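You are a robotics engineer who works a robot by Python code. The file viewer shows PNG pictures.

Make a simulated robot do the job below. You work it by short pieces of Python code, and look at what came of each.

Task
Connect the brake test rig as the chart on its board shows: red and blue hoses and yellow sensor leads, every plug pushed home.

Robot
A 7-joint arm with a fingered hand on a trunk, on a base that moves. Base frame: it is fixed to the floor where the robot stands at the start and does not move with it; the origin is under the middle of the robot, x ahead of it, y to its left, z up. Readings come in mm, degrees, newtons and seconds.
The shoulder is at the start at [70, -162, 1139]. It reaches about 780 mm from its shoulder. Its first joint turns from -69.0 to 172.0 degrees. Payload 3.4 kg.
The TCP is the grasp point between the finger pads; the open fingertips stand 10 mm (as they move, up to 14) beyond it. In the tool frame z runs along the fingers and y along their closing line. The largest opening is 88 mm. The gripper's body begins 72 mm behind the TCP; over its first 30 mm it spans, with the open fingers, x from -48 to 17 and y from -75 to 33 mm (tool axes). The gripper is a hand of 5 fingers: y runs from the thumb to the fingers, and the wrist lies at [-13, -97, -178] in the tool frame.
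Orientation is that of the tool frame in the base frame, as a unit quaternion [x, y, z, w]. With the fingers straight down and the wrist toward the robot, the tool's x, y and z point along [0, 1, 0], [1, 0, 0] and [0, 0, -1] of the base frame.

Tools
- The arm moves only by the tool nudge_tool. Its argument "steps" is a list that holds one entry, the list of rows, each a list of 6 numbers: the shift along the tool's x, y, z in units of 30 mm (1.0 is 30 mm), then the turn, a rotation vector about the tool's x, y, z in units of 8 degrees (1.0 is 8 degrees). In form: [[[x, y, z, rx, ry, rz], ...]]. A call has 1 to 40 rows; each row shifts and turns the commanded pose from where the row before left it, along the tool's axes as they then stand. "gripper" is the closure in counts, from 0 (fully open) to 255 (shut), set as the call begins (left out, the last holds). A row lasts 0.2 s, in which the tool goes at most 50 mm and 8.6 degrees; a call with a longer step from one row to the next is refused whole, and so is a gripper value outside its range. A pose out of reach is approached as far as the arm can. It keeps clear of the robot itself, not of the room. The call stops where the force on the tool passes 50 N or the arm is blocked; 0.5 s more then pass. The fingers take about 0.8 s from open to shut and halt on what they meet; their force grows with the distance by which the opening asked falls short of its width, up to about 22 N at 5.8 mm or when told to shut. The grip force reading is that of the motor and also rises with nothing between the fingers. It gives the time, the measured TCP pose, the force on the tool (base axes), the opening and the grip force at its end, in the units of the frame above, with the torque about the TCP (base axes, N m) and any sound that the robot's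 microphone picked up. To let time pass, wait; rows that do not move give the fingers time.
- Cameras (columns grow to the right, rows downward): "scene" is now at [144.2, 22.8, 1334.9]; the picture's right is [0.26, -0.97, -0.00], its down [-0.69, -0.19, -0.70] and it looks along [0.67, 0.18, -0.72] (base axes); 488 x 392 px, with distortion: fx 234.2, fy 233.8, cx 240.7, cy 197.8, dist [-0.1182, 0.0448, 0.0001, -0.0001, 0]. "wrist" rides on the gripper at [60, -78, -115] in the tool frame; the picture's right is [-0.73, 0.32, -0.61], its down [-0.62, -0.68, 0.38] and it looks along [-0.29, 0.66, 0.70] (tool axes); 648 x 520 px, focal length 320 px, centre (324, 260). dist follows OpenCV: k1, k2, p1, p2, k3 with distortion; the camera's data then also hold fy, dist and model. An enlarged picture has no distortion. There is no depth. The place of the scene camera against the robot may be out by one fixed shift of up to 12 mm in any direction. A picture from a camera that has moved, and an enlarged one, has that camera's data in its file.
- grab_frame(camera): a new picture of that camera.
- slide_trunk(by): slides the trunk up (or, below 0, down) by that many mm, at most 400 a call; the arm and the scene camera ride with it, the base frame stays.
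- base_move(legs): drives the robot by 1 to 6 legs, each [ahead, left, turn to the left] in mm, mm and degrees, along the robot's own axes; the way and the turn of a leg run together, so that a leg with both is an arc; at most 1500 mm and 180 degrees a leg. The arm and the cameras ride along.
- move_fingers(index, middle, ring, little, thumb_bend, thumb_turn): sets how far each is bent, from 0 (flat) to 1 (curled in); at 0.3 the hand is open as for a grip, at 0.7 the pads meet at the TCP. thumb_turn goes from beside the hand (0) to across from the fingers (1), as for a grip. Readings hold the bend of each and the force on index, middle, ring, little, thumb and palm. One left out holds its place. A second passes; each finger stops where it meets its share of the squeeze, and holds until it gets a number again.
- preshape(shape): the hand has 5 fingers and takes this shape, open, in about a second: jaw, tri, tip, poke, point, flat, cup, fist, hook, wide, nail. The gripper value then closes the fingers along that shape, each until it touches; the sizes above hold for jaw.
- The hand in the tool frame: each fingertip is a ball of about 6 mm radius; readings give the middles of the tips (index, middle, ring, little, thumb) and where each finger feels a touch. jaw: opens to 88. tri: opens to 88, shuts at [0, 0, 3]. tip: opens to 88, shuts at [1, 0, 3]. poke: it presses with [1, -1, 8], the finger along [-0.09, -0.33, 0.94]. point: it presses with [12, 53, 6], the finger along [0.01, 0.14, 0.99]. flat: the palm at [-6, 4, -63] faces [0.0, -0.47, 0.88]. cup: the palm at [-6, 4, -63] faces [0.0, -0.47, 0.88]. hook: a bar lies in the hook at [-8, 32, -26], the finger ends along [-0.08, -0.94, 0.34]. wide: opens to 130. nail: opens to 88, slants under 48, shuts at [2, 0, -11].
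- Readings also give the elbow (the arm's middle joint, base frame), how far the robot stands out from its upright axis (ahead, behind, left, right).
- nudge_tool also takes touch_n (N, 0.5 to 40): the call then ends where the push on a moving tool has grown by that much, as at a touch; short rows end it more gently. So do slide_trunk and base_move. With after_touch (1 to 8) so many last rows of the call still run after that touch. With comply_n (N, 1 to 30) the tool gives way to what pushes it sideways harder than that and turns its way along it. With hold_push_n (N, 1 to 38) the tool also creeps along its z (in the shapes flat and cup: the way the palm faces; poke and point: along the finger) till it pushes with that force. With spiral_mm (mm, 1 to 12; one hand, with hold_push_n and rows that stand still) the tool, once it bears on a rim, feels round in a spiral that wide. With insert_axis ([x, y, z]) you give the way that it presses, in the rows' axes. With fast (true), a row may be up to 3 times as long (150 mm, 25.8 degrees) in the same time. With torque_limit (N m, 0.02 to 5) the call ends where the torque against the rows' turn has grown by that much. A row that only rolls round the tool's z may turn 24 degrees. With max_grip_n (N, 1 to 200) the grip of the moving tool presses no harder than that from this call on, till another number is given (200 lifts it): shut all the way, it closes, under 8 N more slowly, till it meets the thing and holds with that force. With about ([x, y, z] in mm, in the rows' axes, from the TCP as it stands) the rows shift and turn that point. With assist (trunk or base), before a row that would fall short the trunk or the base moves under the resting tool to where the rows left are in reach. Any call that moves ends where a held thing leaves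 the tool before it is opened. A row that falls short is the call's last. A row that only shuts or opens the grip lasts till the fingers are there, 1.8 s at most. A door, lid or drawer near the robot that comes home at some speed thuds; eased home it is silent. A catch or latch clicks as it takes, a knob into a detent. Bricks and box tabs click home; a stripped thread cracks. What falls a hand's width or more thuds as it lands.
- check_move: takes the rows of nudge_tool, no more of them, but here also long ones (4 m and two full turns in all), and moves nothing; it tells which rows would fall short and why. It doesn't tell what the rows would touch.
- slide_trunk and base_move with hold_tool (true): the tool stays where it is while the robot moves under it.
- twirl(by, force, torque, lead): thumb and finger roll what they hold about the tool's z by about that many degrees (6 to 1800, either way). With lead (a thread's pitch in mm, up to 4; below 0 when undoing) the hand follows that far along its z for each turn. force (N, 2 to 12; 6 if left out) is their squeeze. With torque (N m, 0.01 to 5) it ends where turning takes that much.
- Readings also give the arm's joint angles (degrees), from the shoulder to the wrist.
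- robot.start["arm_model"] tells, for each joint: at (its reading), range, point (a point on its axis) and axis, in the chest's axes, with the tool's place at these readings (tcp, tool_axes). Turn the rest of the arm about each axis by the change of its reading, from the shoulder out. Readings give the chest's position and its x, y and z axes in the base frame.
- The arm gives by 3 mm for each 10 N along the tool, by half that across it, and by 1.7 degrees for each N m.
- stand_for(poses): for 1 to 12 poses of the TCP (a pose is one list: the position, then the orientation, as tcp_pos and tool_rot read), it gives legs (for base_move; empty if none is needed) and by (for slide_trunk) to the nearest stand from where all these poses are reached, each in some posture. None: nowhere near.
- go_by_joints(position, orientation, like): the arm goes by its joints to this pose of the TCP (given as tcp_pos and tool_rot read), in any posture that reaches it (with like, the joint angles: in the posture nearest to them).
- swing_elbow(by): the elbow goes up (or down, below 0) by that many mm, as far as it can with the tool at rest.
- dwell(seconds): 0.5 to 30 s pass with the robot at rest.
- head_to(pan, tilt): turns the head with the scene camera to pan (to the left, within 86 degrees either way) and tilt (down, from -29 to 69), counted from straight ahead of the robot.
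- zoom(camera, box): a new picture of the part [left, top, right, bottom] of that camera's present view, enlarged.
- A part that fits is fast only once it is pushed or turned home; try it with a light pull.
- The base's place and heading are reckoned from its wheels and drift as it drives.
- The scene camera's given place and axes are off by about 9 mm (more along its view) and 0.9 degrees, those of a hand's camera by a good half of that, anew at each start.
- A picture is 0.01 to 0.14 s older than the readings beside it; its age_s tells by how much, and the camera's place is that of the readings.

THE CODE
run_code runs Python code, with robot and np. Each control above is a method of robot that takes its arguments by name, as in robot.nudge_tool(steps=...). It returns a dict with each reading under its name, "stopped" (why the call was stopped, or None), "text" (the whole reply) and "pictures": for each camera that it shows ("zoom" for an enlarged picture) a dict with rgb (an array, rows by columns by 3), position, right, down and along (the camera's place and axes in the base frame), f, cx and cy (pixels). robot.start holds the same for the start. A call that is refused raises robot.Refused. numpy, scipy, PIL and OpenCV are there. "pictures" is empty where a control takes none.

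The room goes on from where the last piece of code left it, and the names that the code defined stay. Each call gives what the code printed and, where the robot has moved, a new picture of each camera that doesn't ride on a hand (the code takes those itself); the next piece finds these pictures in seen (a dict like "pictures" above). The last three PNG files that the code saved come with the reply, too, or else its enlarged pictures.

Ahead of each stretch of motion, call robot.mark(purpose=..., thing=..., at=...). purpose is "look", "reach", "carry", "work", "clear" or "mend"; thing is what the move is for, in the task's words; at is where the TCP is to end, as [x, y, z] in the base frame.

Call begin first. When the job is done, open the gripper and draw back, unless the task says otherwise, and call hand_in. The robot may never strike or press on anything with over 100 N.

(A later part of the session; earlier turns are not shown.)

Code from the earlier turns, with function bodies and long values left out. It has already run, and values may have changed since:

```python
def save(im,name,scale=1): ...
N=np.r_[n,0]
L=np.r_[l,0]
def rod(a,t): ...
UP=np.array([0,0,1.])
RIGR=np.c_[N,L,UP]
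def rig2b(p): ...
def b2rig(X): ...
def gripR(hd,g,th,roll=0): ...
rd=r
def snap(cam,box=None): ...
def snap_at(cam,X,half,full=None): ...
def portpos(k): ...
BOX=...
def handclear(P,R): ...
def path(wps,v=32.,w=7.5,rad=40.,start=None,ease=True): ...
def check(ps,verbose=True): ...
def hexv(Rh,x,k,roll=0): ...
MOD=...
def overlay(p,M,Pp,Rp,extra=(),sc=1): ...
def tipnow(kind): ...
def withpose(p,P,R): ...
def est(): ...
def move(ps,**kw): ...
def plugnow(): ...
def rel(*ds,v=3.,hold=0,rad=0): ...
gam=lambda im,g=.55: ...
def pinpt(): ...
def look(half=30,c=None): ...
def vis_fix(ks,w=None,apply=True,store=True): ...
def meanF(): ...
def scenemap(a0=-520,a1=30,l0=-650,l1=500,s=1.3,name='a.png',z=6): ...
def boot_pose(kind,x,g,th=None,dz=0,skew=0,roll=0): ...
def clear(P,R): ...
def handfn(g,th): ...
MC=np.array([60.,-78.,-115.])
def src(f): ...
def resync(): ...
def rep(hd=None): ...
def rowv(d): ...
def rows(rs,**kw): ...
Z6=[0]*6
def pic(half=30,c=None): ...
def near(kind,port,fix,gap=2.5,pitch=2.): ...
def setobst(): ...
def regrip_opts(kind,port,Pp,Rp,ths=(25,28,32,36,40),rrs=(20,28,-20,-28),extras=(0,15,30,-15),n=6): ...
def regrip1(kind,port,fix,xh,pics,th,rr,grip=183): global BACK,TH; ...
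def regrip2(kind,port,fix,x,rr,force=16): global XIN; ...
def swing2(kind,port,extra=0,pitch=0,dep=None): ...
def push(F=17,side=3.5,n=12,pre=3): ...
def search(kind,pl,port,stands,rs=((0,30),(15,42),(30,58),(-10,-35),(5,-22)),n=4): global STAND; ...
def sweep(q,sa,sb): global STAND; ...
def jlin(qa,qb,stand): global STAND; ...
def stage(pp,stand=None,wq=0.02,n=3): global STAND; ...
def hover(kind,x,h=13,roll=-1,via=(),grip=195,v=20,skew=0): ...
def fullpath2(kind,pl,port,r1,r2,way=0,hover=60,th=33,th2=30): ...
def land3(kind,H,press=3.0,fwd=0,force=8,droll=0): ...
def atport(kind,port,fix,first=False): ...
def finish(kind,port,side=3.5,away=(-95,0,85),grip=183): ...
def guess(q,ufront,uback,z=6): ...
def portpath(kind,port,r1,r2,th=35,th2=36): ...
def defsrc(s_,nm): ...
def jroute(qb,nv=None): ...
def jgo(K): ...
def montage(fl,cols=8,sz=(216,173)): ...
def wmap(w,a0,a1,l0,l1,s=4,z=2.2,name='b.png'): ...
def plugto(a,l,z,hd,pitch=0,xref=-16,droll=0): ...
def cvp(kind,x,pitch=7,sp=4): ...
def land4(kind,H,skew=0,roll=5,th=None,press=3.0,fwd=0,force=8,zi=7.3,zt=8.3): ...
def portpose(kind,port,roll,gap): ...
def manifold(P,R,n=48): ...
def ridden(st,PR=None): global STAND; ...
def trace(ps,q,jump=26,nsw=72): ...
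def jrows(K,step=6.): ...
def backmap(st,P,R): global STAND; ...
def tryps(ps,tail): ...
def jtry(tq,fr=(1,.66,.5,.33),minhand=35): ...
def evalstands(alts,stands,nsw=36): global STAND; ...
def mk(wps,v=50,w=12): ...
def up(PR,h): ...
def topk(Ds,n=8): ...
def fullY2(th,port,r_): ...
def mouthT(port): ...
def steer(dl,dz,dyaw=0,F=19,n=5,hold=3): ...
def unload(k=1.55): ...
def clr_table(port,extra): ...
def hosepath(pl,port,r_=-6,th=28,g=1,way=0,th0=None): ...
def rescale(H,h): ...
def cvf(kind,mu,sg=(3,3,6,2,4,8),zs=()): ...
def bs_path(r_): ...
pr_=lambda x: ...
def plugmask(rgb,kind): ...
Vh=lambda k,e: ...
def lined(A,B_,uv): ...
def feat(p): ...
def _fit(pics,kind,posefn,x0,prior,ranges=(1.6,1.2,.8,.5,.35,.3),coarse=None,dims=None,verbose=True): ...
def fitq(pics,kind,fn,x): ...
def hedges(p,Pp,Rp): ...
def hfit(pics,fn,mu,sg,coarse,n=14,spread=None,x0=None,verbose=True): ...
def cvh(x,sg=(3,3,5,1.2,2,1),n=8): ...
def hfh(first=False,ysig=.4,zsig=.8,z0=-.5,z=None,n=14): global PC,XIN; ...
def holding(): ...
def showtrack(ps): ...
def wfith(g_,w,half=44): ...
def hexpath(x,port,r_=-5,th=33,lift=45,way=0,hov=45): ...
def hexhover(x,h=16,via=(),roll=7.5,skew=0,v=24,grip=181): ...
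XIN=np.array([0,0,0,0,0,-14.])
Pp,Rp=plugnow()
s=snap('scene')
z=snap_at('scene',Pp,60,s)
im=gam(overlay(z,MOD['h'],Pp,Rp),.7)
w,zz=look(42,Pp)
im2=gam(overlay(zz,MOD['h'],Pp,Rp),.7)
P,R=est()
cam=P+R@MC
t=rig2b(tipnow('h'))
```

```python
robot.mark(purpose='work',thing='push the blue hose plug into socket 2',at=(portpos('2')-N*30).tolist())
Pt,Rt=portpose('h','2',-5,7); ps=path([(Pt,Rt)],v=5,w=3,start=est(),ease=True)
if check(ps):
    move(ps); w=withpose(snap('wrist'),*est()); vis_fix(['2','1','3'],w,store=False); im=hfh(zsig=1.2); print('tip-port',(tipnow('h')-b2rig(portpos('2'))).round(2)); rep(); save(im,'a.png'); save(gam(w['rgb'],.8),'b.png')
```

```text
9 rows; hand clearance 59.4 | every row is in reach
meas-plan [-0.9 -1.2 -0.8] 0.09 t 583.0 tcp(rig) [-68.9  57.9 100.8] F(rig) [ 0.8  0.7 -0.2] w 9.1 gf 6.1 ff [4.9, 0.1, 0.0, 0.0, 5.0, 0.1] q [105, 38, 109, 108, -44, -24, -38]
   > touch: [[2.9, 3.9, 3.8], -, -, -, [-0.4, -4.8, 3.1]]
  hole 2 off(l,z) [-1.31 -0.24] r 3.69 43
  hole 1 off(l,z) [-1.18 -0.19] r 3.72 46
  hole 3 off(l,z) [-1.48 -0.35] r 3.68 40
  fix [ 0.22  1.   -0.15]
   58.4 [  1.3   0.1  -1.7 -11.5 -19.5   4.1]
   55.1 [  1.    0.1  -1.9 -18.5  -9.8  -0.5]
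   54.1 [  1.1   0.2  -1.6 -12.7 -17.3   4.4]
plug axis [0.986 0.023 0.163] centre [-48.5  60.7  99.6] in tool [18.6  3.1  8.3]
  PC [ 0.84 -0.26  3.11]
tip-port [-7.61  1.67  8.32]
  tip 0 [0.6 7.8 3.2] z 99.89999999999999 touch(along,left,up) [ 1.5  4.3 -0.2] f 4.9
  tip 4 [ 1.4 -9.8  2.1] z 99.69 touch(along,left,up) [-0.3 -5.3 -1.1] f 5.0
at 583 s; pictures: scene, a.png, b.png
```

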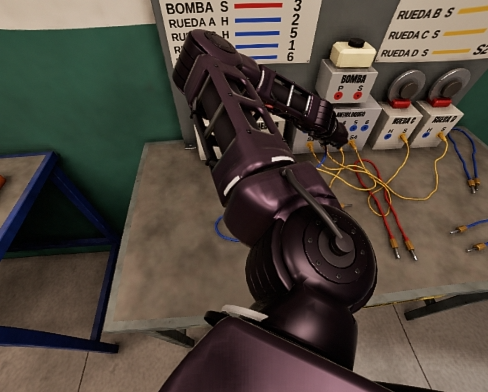

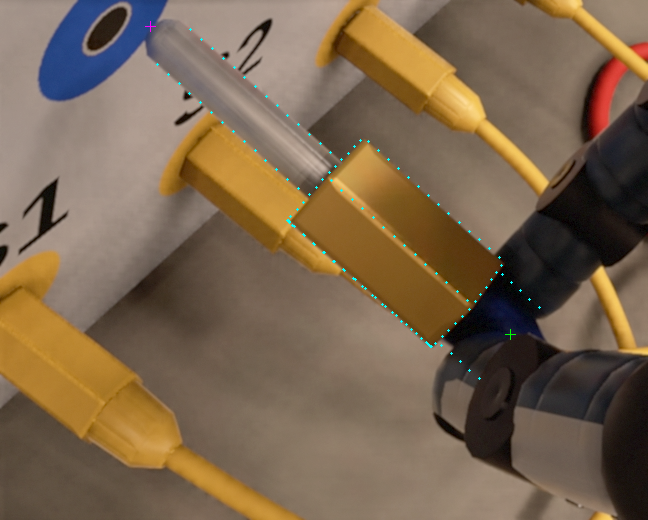

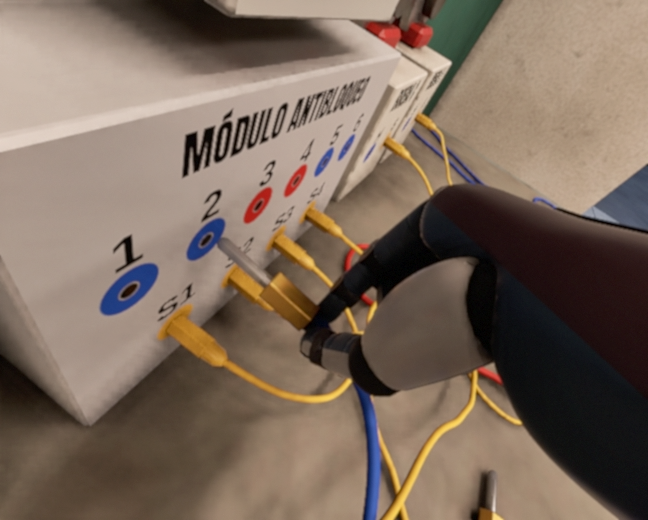

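```python
Pp,Rp=plugnow(); w,z=look(17,Pp); P,R=est(); cam=P+R@MC; t=rig2b(tipnow('h')); print('ray',((t-cam)/np.linalg.norm(t-cam))@RIGR, np.linalg.norm(t-cam))
save(gam(z['rgb'],.6),'a.png'); save(gam(overlay(z,MOD['h'],Pp,Rp),.6),'b.png'); print(MOD['h']); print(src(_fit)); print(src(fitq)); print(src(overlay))
```

```text
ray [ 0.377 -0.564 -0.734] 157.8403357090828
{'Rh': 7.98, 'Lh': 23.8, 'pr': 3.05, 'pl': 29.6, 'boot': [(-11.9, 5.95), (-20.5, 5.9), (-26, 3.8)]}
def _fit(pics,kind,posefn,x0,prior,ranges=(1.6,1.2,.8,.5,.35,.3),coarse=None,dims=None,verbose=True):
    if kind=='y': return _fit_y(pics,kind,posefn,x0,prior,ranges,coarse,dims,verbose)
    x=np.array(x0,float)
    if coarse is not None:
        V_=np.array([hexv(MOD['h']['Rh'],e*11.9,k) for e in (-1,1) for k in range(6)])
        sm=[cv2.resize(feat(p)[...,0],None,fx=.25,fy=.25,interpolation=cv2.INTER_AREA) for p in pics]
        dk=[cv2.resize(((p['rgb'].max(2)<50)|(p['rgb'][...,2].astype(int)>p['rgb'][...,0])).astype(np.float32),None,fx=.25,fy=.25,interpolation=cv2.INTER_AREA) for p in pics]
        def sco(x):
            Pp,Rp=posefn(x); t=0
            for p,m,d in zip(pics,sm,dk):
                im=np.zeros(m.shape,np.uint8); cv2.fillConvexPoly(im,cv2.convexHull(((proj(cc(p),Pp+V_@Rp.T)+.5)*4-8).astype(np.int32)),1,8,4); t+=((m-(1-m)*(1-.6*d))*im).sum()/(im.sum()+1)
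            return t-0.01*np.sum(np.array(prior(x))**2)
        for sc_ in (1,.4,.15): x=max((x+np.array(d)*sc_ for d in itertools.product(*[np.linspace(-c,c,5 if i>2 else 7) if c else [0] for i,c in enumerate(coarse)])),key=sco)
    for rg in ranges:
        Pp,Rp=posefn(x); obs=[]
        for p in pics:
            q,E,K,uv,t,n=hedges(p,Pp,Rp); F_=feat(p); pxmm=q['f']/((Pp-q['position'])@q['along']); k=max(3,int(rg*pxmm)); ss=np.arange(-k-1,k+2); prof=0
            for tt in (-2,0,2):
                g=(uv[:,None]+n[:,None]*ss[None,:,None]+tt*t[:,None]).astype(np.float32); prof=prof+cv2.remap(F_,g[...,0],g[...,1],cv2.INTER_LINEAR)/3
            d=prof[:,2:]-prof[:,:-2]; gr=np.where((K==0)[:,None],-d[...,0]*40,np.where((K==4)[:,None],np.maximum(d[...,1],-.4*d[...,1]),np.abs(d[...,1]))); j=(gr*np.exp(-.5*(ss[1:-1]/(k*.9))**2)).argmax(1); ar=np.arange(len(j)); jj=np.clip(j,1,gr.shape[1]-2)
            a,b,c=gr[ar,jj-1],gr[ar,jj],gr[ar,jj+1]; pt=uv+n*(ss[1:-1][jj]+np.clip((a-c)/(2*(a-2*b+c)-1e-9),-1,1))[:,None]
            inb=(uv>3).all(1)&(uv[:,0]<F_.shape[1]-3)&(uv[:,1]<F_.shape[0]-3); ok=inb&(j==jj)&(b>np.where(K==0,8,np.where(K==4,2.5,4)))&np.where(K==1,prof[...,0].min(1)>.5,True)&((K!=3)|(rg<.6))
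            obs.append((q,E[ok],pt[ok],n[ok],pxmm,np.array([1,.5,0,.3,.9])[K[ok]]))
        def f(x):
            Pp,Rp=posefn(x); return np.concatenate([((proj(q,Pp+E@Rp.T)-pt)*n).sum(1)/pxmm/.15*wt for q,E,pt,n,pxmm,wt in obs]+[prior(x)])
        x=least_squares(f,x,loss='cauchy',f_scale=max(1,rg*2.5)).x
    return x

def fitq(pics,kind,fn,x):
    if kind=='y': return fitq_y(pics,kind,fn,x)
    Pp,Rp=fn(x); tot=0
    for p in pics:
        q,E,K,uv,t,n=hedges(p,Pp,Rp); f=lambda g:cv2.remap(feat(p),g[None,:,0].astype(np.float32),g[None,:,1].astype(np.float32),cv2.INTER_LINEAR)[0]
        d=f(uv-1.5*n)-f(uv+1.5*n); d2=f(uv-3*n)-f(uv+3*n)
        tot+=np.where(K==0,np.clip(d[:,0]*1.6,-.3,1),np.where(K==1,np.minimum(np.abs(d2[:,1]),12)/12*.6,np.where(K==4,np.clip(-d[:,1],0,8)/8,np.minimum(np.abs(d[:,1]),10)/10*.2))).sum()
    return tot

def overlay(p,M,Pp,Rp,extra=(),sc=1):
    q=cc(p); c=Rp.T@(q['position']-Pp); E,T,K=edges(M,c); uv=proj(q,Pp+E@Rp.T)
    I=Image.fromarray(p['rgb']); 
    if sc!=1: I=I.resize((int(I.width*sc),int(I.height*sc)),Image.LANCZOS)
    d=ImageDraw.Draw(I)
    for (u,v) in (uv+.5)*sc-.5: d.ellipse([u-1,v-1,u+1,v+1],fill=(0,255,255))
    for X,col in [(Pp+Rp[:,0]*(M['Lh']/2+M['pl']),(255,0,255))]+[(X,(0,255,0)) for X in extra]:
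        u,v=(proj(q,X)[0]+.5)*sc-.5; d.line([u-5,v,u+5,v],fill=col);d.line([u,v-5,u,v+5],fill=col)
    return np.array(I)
at 583 s; pictures: a.png, b.png
```

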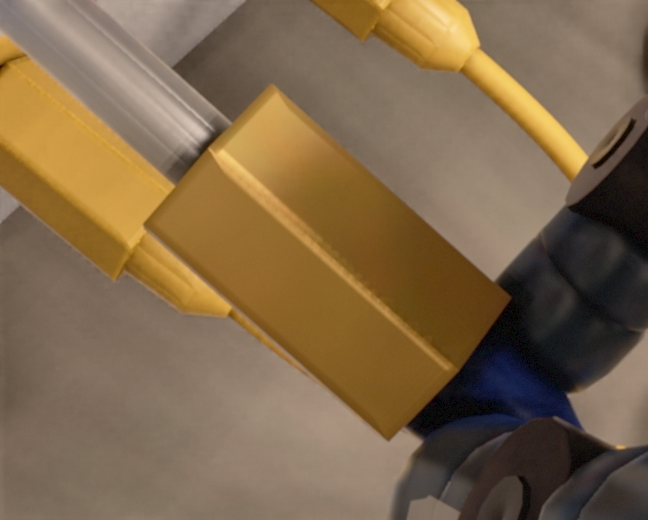

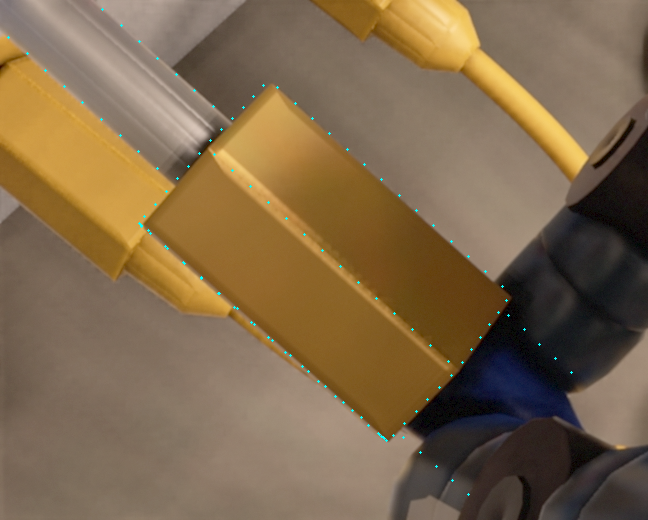

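```python
e=b2rig(portpos('2'))-tipnow('h'); print(e)
move(rel((e[0]-4,e[1],e[2]),(e[0]-1.5,e[1],e[2]),v=3,hold=1)); w=withpose(snap('wrist'),*est()); vis_fix(['1','3','4'],w,store=False); im=hfh(zsig=1.2,z0=-1.2); print('tip-port',(tipnow('h')-b2rig(portpos('2'))).round(2)); rep(); 
w,z=look(20,portpos('2')-N*6); save(im,'a.png'); save(gam(overlay(z,MOD['h'],*plugnow(),extra=[portpos('2')]),.7),'b.png')
```

```text
[ 7.608 -1.672 -8.316]
meas-plan [-0.9  0.8  0. ] 0.15 t 584.1 tcp(rig) [-63.4  58.7  92.1] F(rig) [-0.  -0.1 -0.7] w 9.1 gf 6.3 ff [4.9, 0.1, 0.0, 0.1, 4.9, 0.0] q [105, 39, 111, 106, -44, -23, -38]
   > touch: [[1.6, 5.1, 3.7], -, -, -, [0.1, -4.7, 2.5]]
  hole 1 off(l,z) [-0.82 -0.62] r 3.68 45
  hole 3 off(l,z) [-0.61 -0.83] r 3.65 41
  hole 4 off(l,z) [-0.64 -0.97] r 3.62 36
  fix [-0.12  0.87  1.02]
   64.7 [  1.3   0.1  -1.9 -10.7 -19.5   3.7]
   60.1 [  0.9   0.2  -2.  -14.6 -12.8   5.7]
   56.2 [  2.3  -0.   -1.7  -6.8 -26.2   3.5]
plug axis [0.986 0.034 0.161] centre [-42.8  60.3  92.2] in tool [18.6  2.9  8.5]
  PC [ 0.97 -0.19  3.04]
tip-port [-1.84  1.68  0.83]
  tip 0 [0.6 7.8 3.2] z 92.61 touch(along,left,up) [ 0.6  2.8 -0.4] f 4.9
  tip 4 [ 1.4 -9.8  2.1] z 92.41 touch(along,left,up) [-0.1 -5.3 -0.4] f 4.9
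at 584 s; pictures: scene, a.png, b.png
```

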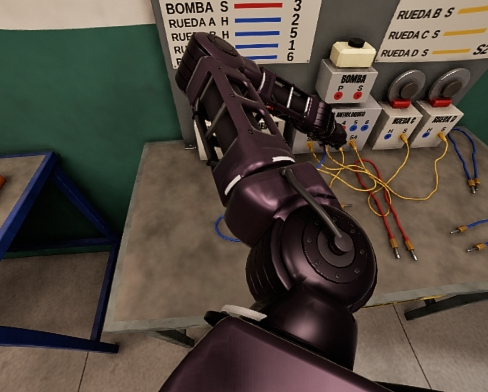

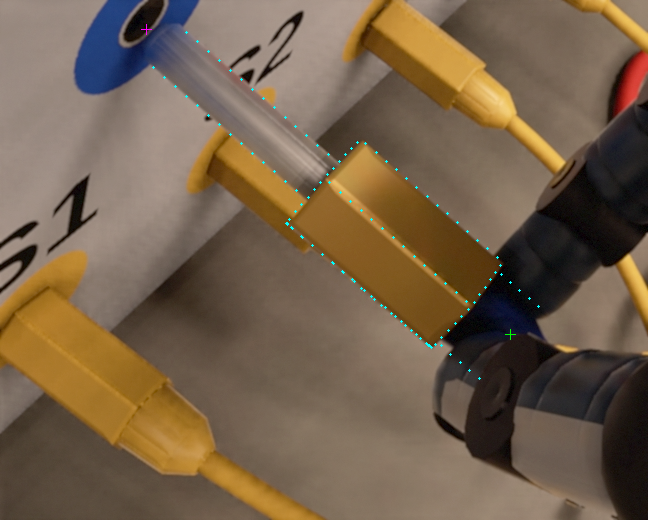

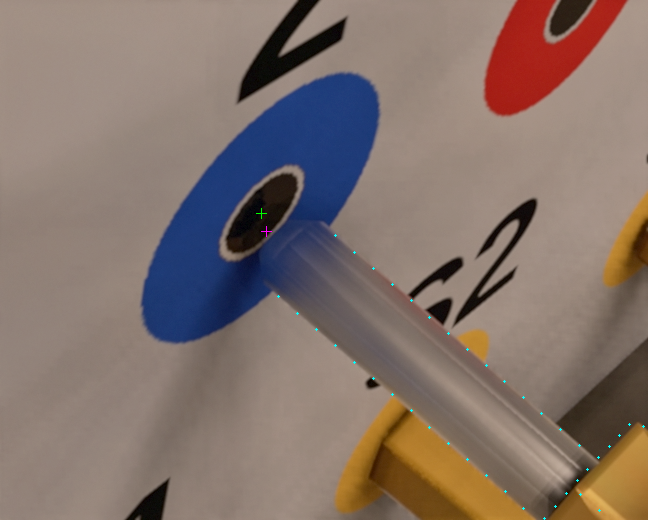

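```python
e=b2rig(portpos('2'))-tipnow('h')
move(rel((0.4,e[1],e[2]),(e[0]+4,e[1],e[2]+.6),(e[0]+8,e[1],e[2]+2.5),v=1.3),touch_n=2.5); rep()
w=withpose(snap('wrist'),*est()); vis_fix(['1','3','4'],w,store=False); im=hfh(zsig=1.2,z0=-1.2); print('tip-port',(tipnow('h')-b2rig(portpos('2'))).round(2))
w,z=look(20,portpos('2')-N*6); save(im,'a.png'); save(gam(overlay(z,MOD['h'],*plugnow(),extra=[portpos('2')]),.7),'b.png')
```

```text
meas-plan [-1.  -1.5 -0.7] 0.03 t 586.2 tcp(rig) [-54.7  55.3  94.7] F(rig) [-1.8  0.1 -0.1] w 9.1 gf 6.5 ff [4.9, 0.0, 0.0, 0.0, 5.0, 0.0] q [106, 40, 111, 103, -47, -21, -37]
   > touch: [[1.1, 4.9, 3.6], -, -, -, [-1.4, -5.0, 3.2]]
  tip 0 [0.6 7.8 3.2] z 93.89999999999999 touch(along,left,up) [ 0.   2.9 -0.5] f 4.9
  tip 4 [-0.4 -9.   1.9] z 93.36999999999999 touch(along,left,up) [ 0.3 -4.1 -1.2] f 5.0
  hole 1 off(l,z) [0.34 0.05] r 3.69 44
  hole 3 off(l,z) [ 0.23 -0.26] r 3.64 40
  hole 4 off(l,z) [ 0.05 -0.43] r 3.61 32
  fix [-0.02 -0.24  0.26]
   47.8 [ -0.1  -0.2  -0.7 -10.2   1.9   4.3]
   47.0 [-0.6 -0.1 -0.4 -4.8 -9.   4.6]
   45.8 [  0.6   0.2  -2.  -15.1  -4.5   5.3]
plug axis [ 0.978 -0.002 -0.209] centre [-35.2  56.3  88.4] in tool [15.1  3.3 13. ]
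  PC [ 0.47 -0.1   3.1 ]
tip-port [  5.36  -3.82 -18.36]
at 586 s; pictures: scene, a.png, b.png
```

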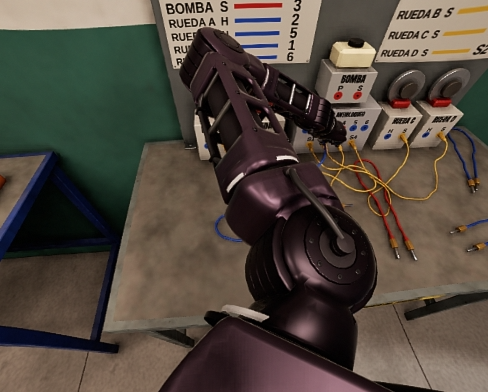

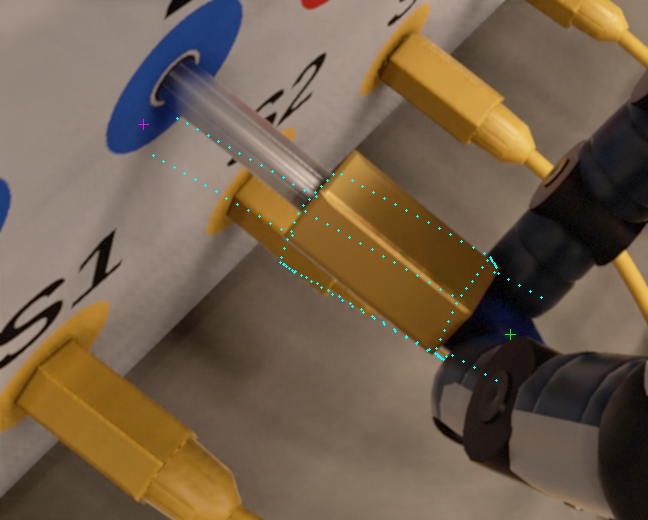

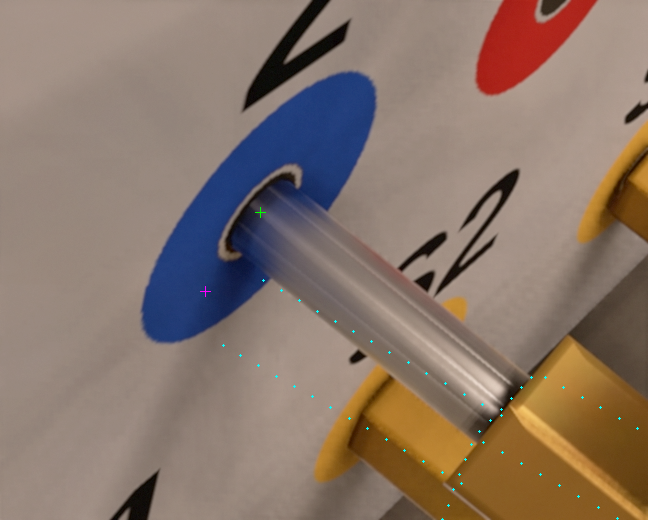

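```python
defsrc('''def onaxis(port,da,dth=0,dyaw=0,dl=0,dz=0,droll=0):
    """pose with the pinch centre on the socket axis, da further in"""
    P,R=est(); ft=np.array(rd['fingertips']); pc=(ft[0]+ft[4])/2+[0,.6,0]; c=b2rig(P+R@pc); t=b2rig(portpos(port))
    Rn=rod(UP,np.radians(dyaw))@rod(L,-np.radians(dth))@rod(N,np.radians(droll))@R
    print('pinch',c.round(1),'off axis',(c-t)[1:].round(1),'theta',np.degrees(np.arctan2(R[:,2]@N,-R[:,2]@UP)).round(1),'yaw',np.degrees(np.arctan2(R[:,1]@N,-R[:,1]@L)).round(1))
    return rig2b([c[0]+da,t[1]+dl,t[2]+dz])-Rn@pc,Rn''','onaxis')
A=onaxis('2',1.5,dth=4,dyaw=-2,dz=1.2); B=onaxis('2',10,dth=10,dyaw=-4,dz=1.2)
ps=path([A,B],start=est(),v=2.2,w=2,rad=2,ease=False)
if check(ps):
    move(ps,touch_n=3.5); rep(); w=withpose(snap('wrist'),*est()); vis_fix(['1','3','4'],w,store=False); onaxis('2',0); save(pic(36,portpos('2')-N*24),'a.png')
```

```text
pinch [-53.2  56.4  93.1] off axis [-3.6 -4.9] theta 19.3 yaw 11.4
pinch [-53.2  56.4  93.1] off axis [-3.6 -4.9] theta 19.3 yaw 11.4
7 rows; hand clearance 38.2 | every row is in reach
STOPPED: stopped in row 6: the force on the tool changed by as much as was asked; the commanded pose now lies on the row's line, as far along as the tool got
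meas-plan [-7.9 -1.4  3.4] 4.57 t 588.0 tcp(rig) [-52.9  58.4 104.6] F(rig) [-2.1  0.4  6.5] w 4.0 gf 4.7 ff [5.4, 0.1, 0.0, 0.0, 0.0, 0.0] q [102, 38, 111, 106, -39, -23, -36]
   > touch: [[2.6, 3.7, 6.2], -, -, -, -]
  tip 0 [2.1 4.9 3.2] z 104.07 touch(along,left,up) [ 1.5  1.1 -2.7] f 5.4
  tip 4 [-1.3 -4.   1.4] z 103.31 touch(along,left,up) None f 0.0
  hole 1 off(l,z) [-1.37 -1.97] r 3.73 45
  hole 3 off(l,z) [-2.56 -2.16] r 3.72 37
  hole 4 off(l,z) [-3.28 -2.31] r 3.66 28
  fix [0.77 0.71 0.38]
pinch [-50.2  58.4 103.3] off axis [-1.6  5.3] theta 24.9 yaw 8.2
at 588 s; pictures: scene, a.png
```

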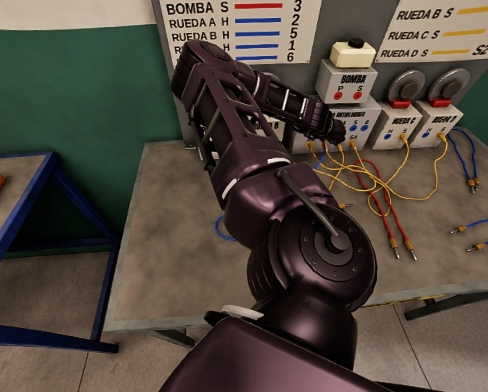

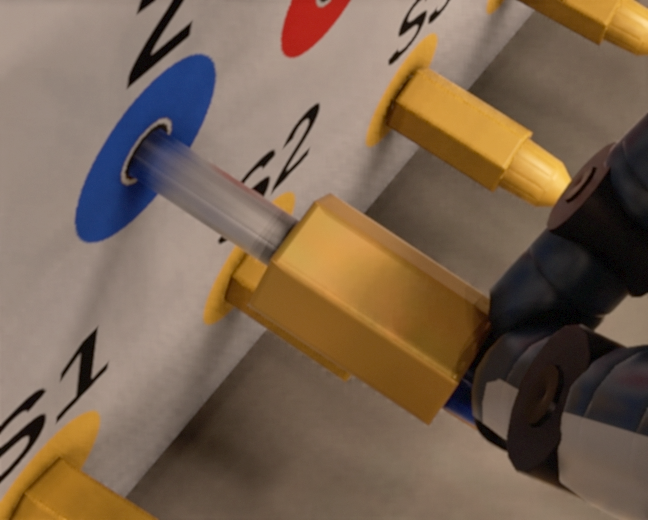

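```python
defsrc('''def sockfn(port):
    def fn(x):
        Rp=RIGR@Rz(np.radians(x[1]))@Ry(np.radians(x[2]))@Rx(np.radians(x[3]))
        return portpos(port)+RIGR@np.array([0,x[4],x[5]])+Rp[:,0]*(x[0]-MOD['h']['Lh']/2-MOD['h']['pl']),Rp
    return fn''','sockfn')
defsrc('''def sockfit(port,x0,half=36,n=16,sg=(6,6,6,30,.5,.5),spread=(1.5,3,3,15,.3,.3)):
    """x = depth, yaw, nose-down pitch, roll, dl, dz"""
    fn=sockfn(port); w,z=look(half,fn(np.array(x0,float))[0]+N*6); mu=np.array(x0,float); sg=np.array(sg,float); prior=lambda x:np.tile((np.array(x)-mu)/sg*2/4,16); rng=np.random.default_rng(2); out=[]
    for i in range(n):
        b=mu if i<n*.6 else max(out,key=lambda t:t[0])[1]
        x=_fit([z],'h',fn,b+(rng.normal(size=6)*np.array(spread)*(1 if i<n*.6 else .4) if i else 0),prior,ranges=(2.5,1.8,1.2,.8,.5,.35,.3) if i%2==0 else (1.,.7,.5,.35,.3)); out.append((fitq([z],'h',fn,x)-np.sum(((x-mu)/sg)**2),x))
    out.sort(key=lambda t:-t[0])
    for s_,x in out[:3]: print('  ',round(s_,1),x.round(1))
    x=out[0][1]; Pp,Rp=fn(x); B=Pp-Rp[:,0]*18; print('boot',b2rig(B).round(1),'boot-pinch',((B-pinpt())@RIGR).round(1))
    return x,gam(overlay(z,MOD['h'],Pp,Rp,extra=[pinpt()]),.7)''','sockfit')
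xs,im=sockfit('2',[9,0,-6,15,0,0]); save(im,'a.png'); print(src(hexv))
```

```text
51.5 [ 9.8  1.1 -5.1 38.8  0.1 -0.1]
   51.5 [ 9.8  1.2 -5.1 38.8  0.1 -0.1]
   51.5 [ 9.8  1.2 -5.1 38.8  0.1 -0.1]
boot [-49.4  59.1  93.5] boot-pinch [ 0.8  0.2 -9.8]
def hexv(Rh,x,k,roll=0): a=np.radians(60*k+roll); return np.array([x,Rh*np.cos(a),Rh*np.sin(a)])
at 588 s; pictures: a.png
```

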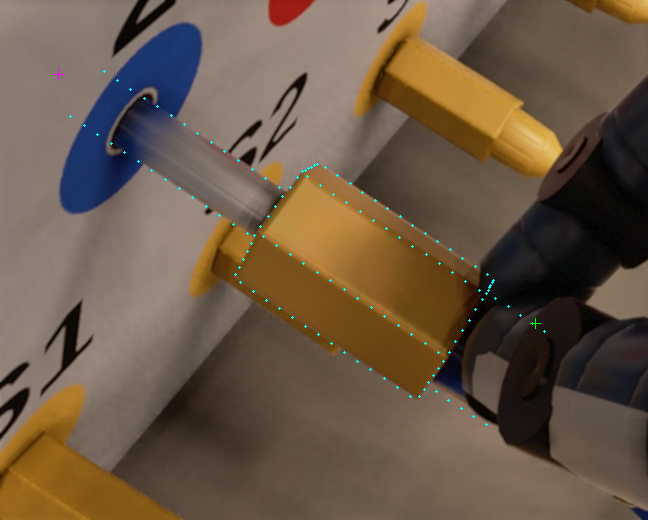

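```python
robot.mark(purpose='mend',thing='new grip on the blue hose plug in socket 2',at=rig2b([-52,59,95]).tolist())
P,R=est(); Rn=rod(UP,np.radians(-11))@rod(L,-np.radians(12))@R; pc=np.array([0.3,-0.3,2.8])
Pn=rig2b([-50.2,59.1,93.5-0.8+1.5])-Rn@pc
ps=[(P,R),(P,R),(P,R)]+path([(Pn,Rn)],start=(P,R),v=4,w=4,ease=True)[1:]
if check(ps):
    move(ps,gripper=186); resync(); w=withpose(snap('wrist'),*est()); vis_fix(['1','3','4'],w,store=False); xs,im=sockfit('2',xs); save(im,'a.png'); rep()
```

```text
9 rows; hand clearance 44.2 | every row is in reach
meas-plan [ 0.1  0.5 -2.8] 0.65 t 591.8 tcp(rig) [-52.3  59.3  93.5] F(rig) [-1.  1.  0.] w 22.8 gf 0.1 ff [0.0, 0.0, 0.1, 0.1, 0.0, 0.1] q [92, 33, 116, 107, -22, -20, -28]
  hole 1 off(l,z) [-1.17 -1.27] r 3.75 46
  hole 3 off(l,z) [-2.53 -1.68] r 3.71 43
  hole 4 off(l,z) [-3.42 -1.9 ] r 3.67 36
  fix [0.87 0.53 0.02]
   52.5 [ 9.5 -2.1 -1.8 37.6  0.2 -0.3]
   52.5 [ 9.5 -2.1 -1.8 37.6  0.2 -0.3]
   52.5 [ 9.5 -2.1 -1.8 37.6  0.2 -0.3]
boot [-50.   62.1  96.2] boot-pinch [-0.8  1.7  5.8]
  tip 0 [-0.3 17.3  4.2] z 93.16 touch(along,left,up) None f 0.0
  tip 4 [ -0.2 -18.6   3.2] z 89.14 touch(along,left,up) None f 0.0
at 592 s; pictures: scene, a.png
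```

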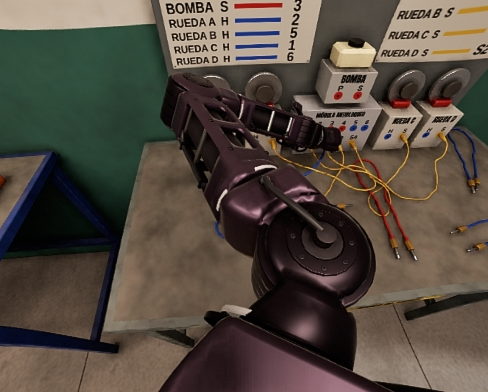

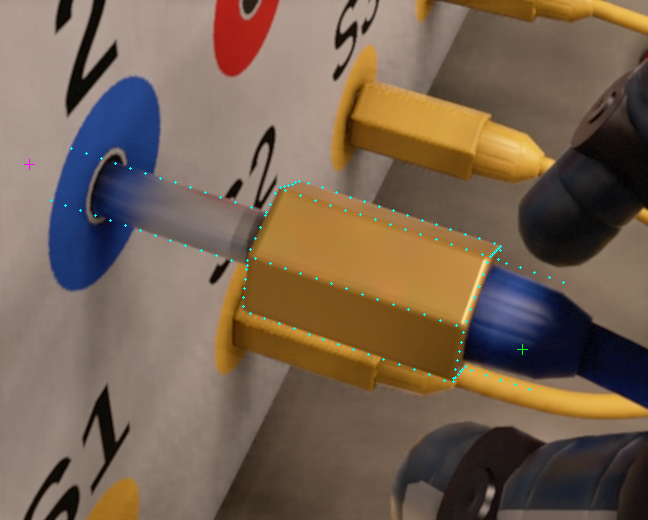

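```python
move(rel((-1.2,1.0,4.6),v=3,hold=1))
r=rows([Z6]*4,gripper=255,max_grip_n=14); rep()
w=withpose(snap('wrist'),*est()); vis_fix(['1','3'],w,store=False); xs,im=sockfit('2',xs,n=10); save(im,'a.png'); onaxis('2',0);
```

```text
meas-plan [-1.6 -2.3 -0. ] 0.39 t 592.5 tcp(rig) [-53.3  59.2  98.1] F(rig) [0.  0.4 0.1] w 22.8 gf 0.0 ff [0.0, 0.0, 0.0, 0.0, 0.1, 0.0] q [92, 33, 115, 108, -22, -21, -28]
t 594.3 tcp(rig) [-52.9  59.4  98.1] F(rig) [-0.6  0.5 -0.4] w 2.9 gf 13.9 ff [13.6, 0.0, 0.1, 0.0, 14.2, 0.1] q [92, 33, 115, 108, -22, -21, -28]
   mean F(rig) [-0.   0.1  0.1]
   > touch: [[1.2, 4.8, 3.8], -, -, -, [0.3, -6.9, 3.6]]
  tip 0 [0.5 6.8 3.8] z 97.14 touch(along,left,up) [0.7 2.  0.1] f 13.6
  tip 4 [-0.8 -9.6  2.1] z 95.5 touch(along,left,up) [ 1.6 -2.9 -0.2] f 14.2
  hole 1 off(l,z) [-2.12 -1.11] r 3.75 44
  hole 3 off(l,z) [-3.02 -1.17] r 3.72 40
  fix [ 0.72  1.46 -0.18]
   54.0 [ 9.4 -0.9 -1.7 37.3  0.2 -0.3]
   53.9 [ 9.4 -0.9 -1.7 37.3  0.2 -0.3]
   53.9 [ 9.4 -0.9 -1.7 37.3  0.2 -0.3]
boot [-50.   61.   96.2] boot-pinch [ 1.1 -0.6  0.9]
pinch [-51.2  61.   95.4] off axis [ 0.9 -2.6] theta 35.9 yaw -3.9
at 594 s; pictures: scene, a.png
```

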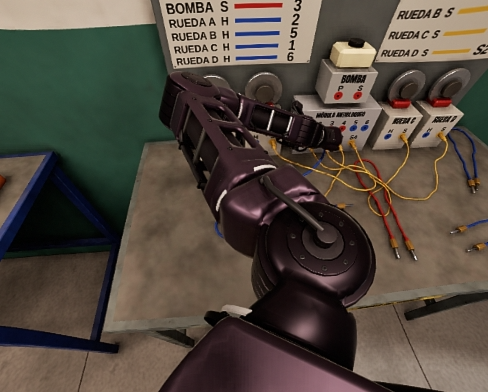

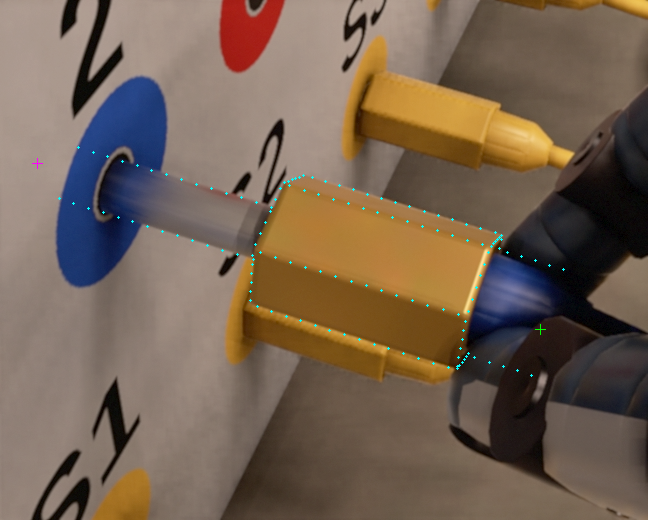

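```python
robot.mark(purpose='work',thing='push the blue hose plug home in socket 2',at=(portpos('2')-N*32).tolist())
move(rel((1.5,-0.9,1.8),(23,-0.9,1.9),v=2.5),touch_n=6); rep()
w=withpose(snap('wrist'),*est()); vis_fix(['1','3'],w,store=False); x0=xs.copy(); x0[0]=b2rig(pinpt())[0]+1.1+18+11.9+29.6; x0[1:3]=0; xs,im=sockfit('2',x0,n=10); save(im,'a.png'); onaxis('2',0);
```

```text
STOPPED: stopped in row 7: the force on the tool changed by as much as was asked; the commanded pose now lies on the row's line, as far along as the tool got
meas-plan [-15.2  -1.4   0.4] 0.29 t 596.2 tcp(rig) [-45.2  57.8 100. ] F(rig) [-3.5  0.6  1.1] w 2.8 gf 14.6 ff [14.1, 0.0, 0.0, 0.0, 14.2, 0.1] q [93, 34, 115, 105, -23, -18, -28]
   > touch: [[2.0, 3.0, 4.1], -, -, -, [-1.2, -6.3, 3.0]]
  tip 0 [0.5 6.8 3.8] z 99.31 touch(along,left,up) [1.7 3.7 0.1] f 14.1
  tip 4 [ -1.1 -10.1   2. ] z 97.48 touch(along,left,up) [ 0.2 -3.9 -0.3] f 14.2
  hole 1 off(l,z) [-2.18 -0.8 ] r 3.75 41
  hole 3 off(l,z) [-3.35 -0.91] r 3.69 38
  fix [ 0.72  1.47 -0.7 ]
   56.7 [17.1 -0.1 -0.1 35.1  0.  -0.3]
   56.7 [17.1 -0.1 -0.1 35.1  0.  -0.3]
   56.7 [17.1 -0.  -0.1 35.1  0.  -0.3]
boot [-42.4  60.1  97.6] boot-pinch [ 0.4 -0.9  0.7]
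pinch [-42.9  60.4  97. ] off axis [ 0.3 -1. ] theta 35.8 yaw -4.2
at 596 s; pictures: scene, a.png
```

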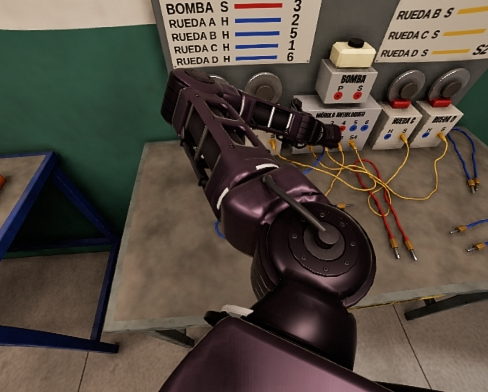

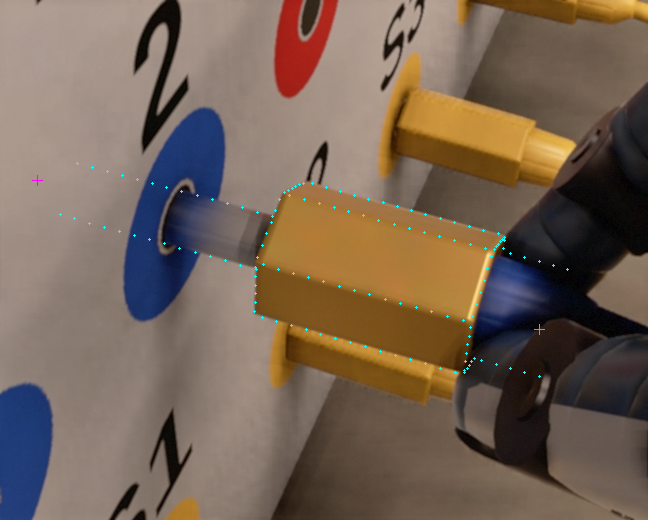

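```python
h=steer(0,0,0,F=13,n=4,hold=4); print(h,mouthT('2'))
w=withpose(snap('wrist'),*est()); vis_fix(['1','3'],w,store=False); x0=xs.copy(); x0[0]=min(29.6,b2rig(pinpt())[0]+.4+18+11.9+29.6); xs,im=sockfit('2',x0,n=10); save(im,'a.png'); onaxis('2',0);
```

```text
t 598.1 tcp(rig) [-42.5  59.6 100.9] F(rig) [-13.3   1.2   1.4] w 2.7 gf 13.8 ff [15.1, 0.0, 0.0, 0.0, 15.8, 0.0] q [94, 34, 115, 104, -24, -17, -28]
   mean F(rig) [-9.1  1.5  1. ]
   > touch: [[1.0, 4.3, 4.2], -, -, -, [-1.5, -6.0, 2.5]]
  tip 0 [0.5 6.8 3.8] z 99.17999999999999 touch(along,left,up) [ 0.8  2.4 -0.4] f 15.1
  tip 4 [-2.9 -9.8  2.2] z 96.21 touch(along,left,up) [ 1.  -3.8  1.1] f 15.8
False (array([   8.,   32., -166.]), array([ 12.,   7., -90.]), array([-9.097,  1.548,  1.05 ]))
  hole 1 off(l,z) [-0.98 -1.63] r 3.74 43
  hole 3 off(l,z) [-2.18 -1.89] r 3.71 40
  fix [0.64 0.34 0.24]
   57.0 [17.7  1.2 -0.2 33.9 -0.1 -0.3]
   57.0 [17.7  1.2 -0.2 33.9 -0.1 -0.3]
   57.0 [17.7  1.2 -0.2 33.9 -0.1 -0.3]
boot [-41.8  59.   97.6] boot-pinch [-1.  -1.2  0.5]
pinch [-40.8  59.6  97.2] off axis [-0.4 -0.8] theta 35.5 yaw -4.4
at 598 s; pictures: scene, a.png
```

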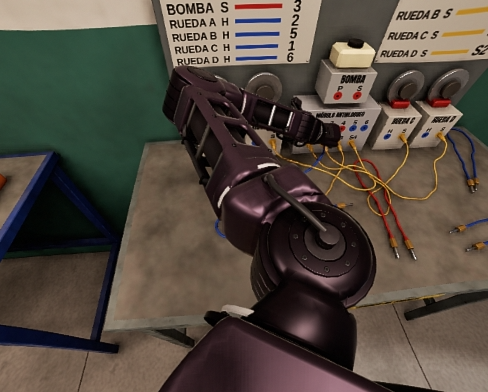

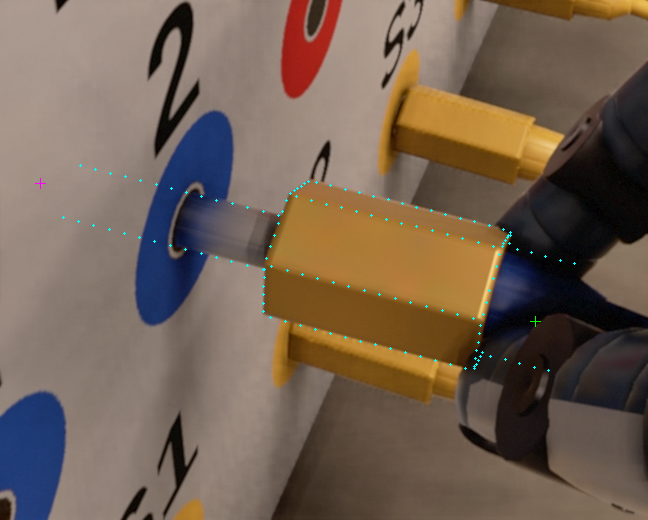

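```python
h=steer(1.6,0.3,0,F=16,n=4,hold=4); print(h,mouthT('2'))
defsrc('''def sockchk(port,fix):
    global xs
    w=withpose(snap('wrist'),*est()); vis_fix(fix,w,store=False); x0=xs.copy(); x0[0]=min(29.6,b2rig(pinpt())[0]-.3+18+11.9+29.6); xs,im=sockfit(port,x0,n=8); save(im,'a.png'); onaxis(port,0)''','sockchk')
sockchk('2',['1','3'])
```

```text
t 600.1 tcp(rig) [-34.8  59.3  99.9] F(rig) [-9.6  0.5  0.7] w 2.7 gf 14.4 ff [15.1, 0.1, 0.0, 0.0, 14.8, 0.0] q [94, 34, 115, 102, -24, -15, -28]
   mean F(rig) [-11.1   0.7   0.5]
   > touch: [[1.1, 3.3, 3.9], -, -, -, [-1.3, -6.3, 2.1]]
  tip 0 [0.5 6.8 3.8] z 98.75999999999999 touch(along,left,up) [ 0.8  3.5 -0.2] f 15.1
  tip 4 [ -2.2 -10.1   1.5] z 96.7 touch(along,left,up) [ 0.8 -3.8  0.6] f 14.8
False (array([  6.,  27., -34.]), array([ 8., 29.,  0.]), array([-11.101,   0.723,   0.5  ]))
  hole 1 off(l,z) [-1.23 -0.97] r 3.71 41
  hole 3 off(l,z) [-1.72 -1.23] r 3.66 33
  fix [0.25 0.9  0.42]
   56.9 [25.   0.  -0.3 34.3 -0.1 -0.5]
   56.8 [25.   0.  -0.3 34.3 -0.1 -0.5]
   56.8 [25.   0.  -0.3 34.3 -0.1 -0.5]
boot [-34.5  59.9  97.4] boot-pinch [-0.5 -1.4  0.1]
pinch [-34.   60.7  97.4] off axis [ 0.7 -0.6] theta 35.6 yaw -4.4
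at 600 s; pictures: scene, a.png
```

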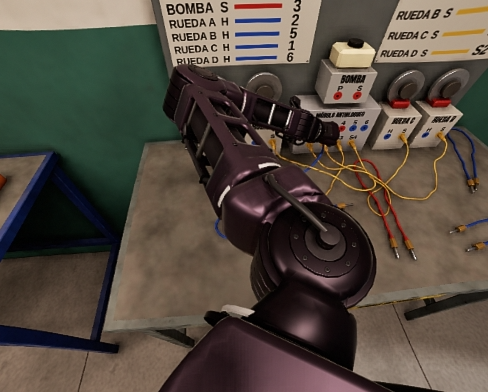

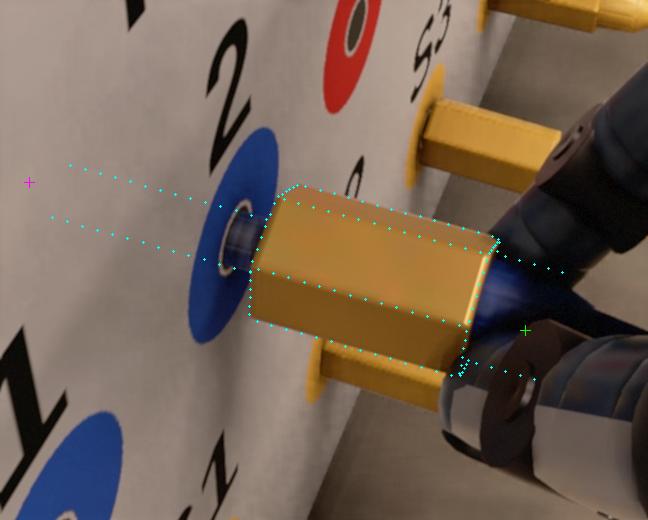

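```python
h=steer(0.5,0.2,0,F=16,n=4,hold=5); print(h,mouthT('2')); print([l for l in rd['text'].split('\n') if 'heard' in l])
sockchk('2',['1','3'])
```

```text
t 602.1 tcp(rig) [-28.2  59.  101.4] F(rig) [-15.1   0.9  -0.7] w 3.7 gf 14.0 ff [15.5, 0.0, 0.0, 0.1, 15.3, 0.0] q [95, 35, 116, 100, -25, -14, -28]
   mean F(rig) [-12.3   0.8  -0.5]
   > touch: [[0.7, 3.5, 4.0], -, -, -, [-2.2, -6.2, 1.6]]
   > heard: snap
  tip 0 [0.6 7.5 3.1] z 100.64999999999999 touch(along,left,up) [ 0.9  3.8 -1.2] f 15.5
  tip 4 [-1.8 -9.5  1.5] z 98.17 touch(along,left,up) [-0.5 -3.3  0.2] f 15.3
True (array([ 21.,  -6., -66.]), array([ 23.,  46., -40.]), array([-12.281,   0.771,  -0.54 ]))
['heard: snap']
  hole 1 off(l,z) [-0.18  1.41] r 3.64 41
  hole 3 off(l,z) [0.84 1.34] r 3.61 27
  fix [-0.43  0.75  0.  ]
   52.0 [29.5 -0.9  1.7 34.3 -0.3 -0.5]
   52.0 [29.5 -0.9  1.7 34.3 -0.3 -0.5]
   52.0 [29.5 -0.9  1.7 34.3 -0.3 -0.5]
boot [-30.   60.2  98.4] boot-pinch [-1.7 -0.8 -0.2]
pinch [-28.4  60.4  98.7] off axis [0.4 0.7] theta 35.4 yaw -4.4
at 602 s; pictures: scene, a.png
```

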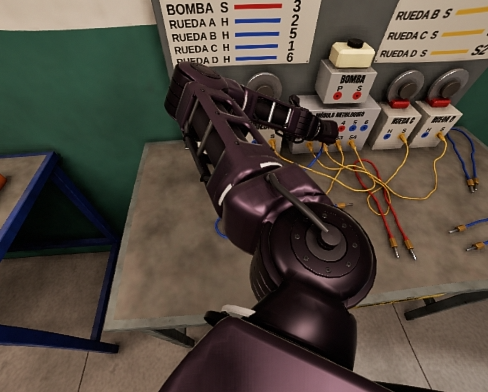

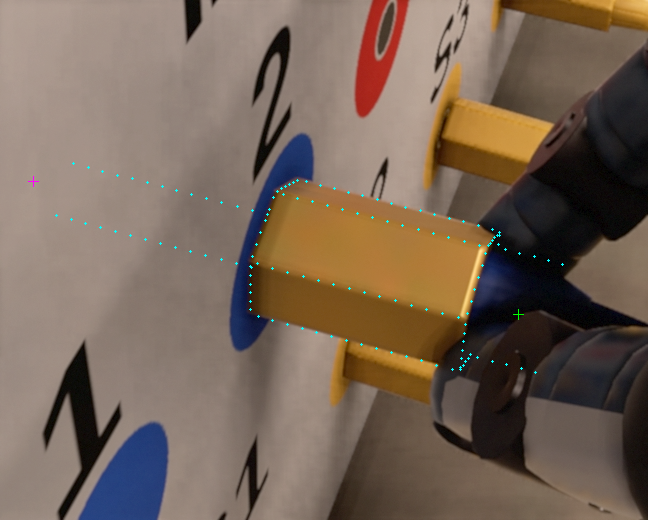

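```python
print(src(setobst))
ok=finish('h','2',side=1.5,away=(-130,20,60),grip=181); print(ok)
w=withpose(snap('wrist'),*est()); wmap(w,-420,0,-120,300,s=2.2)
```

```text
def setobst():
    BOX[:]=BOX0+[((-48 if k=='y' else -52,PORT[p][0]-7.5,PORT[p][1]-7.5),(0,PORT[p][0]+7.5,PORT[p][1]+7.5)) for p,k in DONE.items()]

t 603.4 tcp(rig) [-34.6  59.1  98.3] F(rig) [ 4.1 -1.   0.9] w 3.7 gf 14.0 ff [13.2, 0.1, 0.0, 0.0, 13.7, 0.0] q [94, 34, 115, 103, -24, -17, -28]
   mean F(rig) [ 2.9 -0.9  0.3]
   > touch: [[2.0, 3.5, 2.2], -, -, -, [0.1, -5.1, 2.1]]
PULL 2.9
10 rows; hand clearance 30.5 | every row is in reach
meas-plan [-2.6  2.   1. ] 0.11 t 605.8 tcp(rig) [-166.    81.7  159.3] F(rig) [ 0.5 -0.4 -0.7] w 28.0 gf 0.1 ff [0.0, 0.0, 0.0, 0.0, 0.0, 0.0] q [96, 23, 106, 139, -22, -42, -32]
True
at 606 s; pictures: scene, a.png, b.png
```

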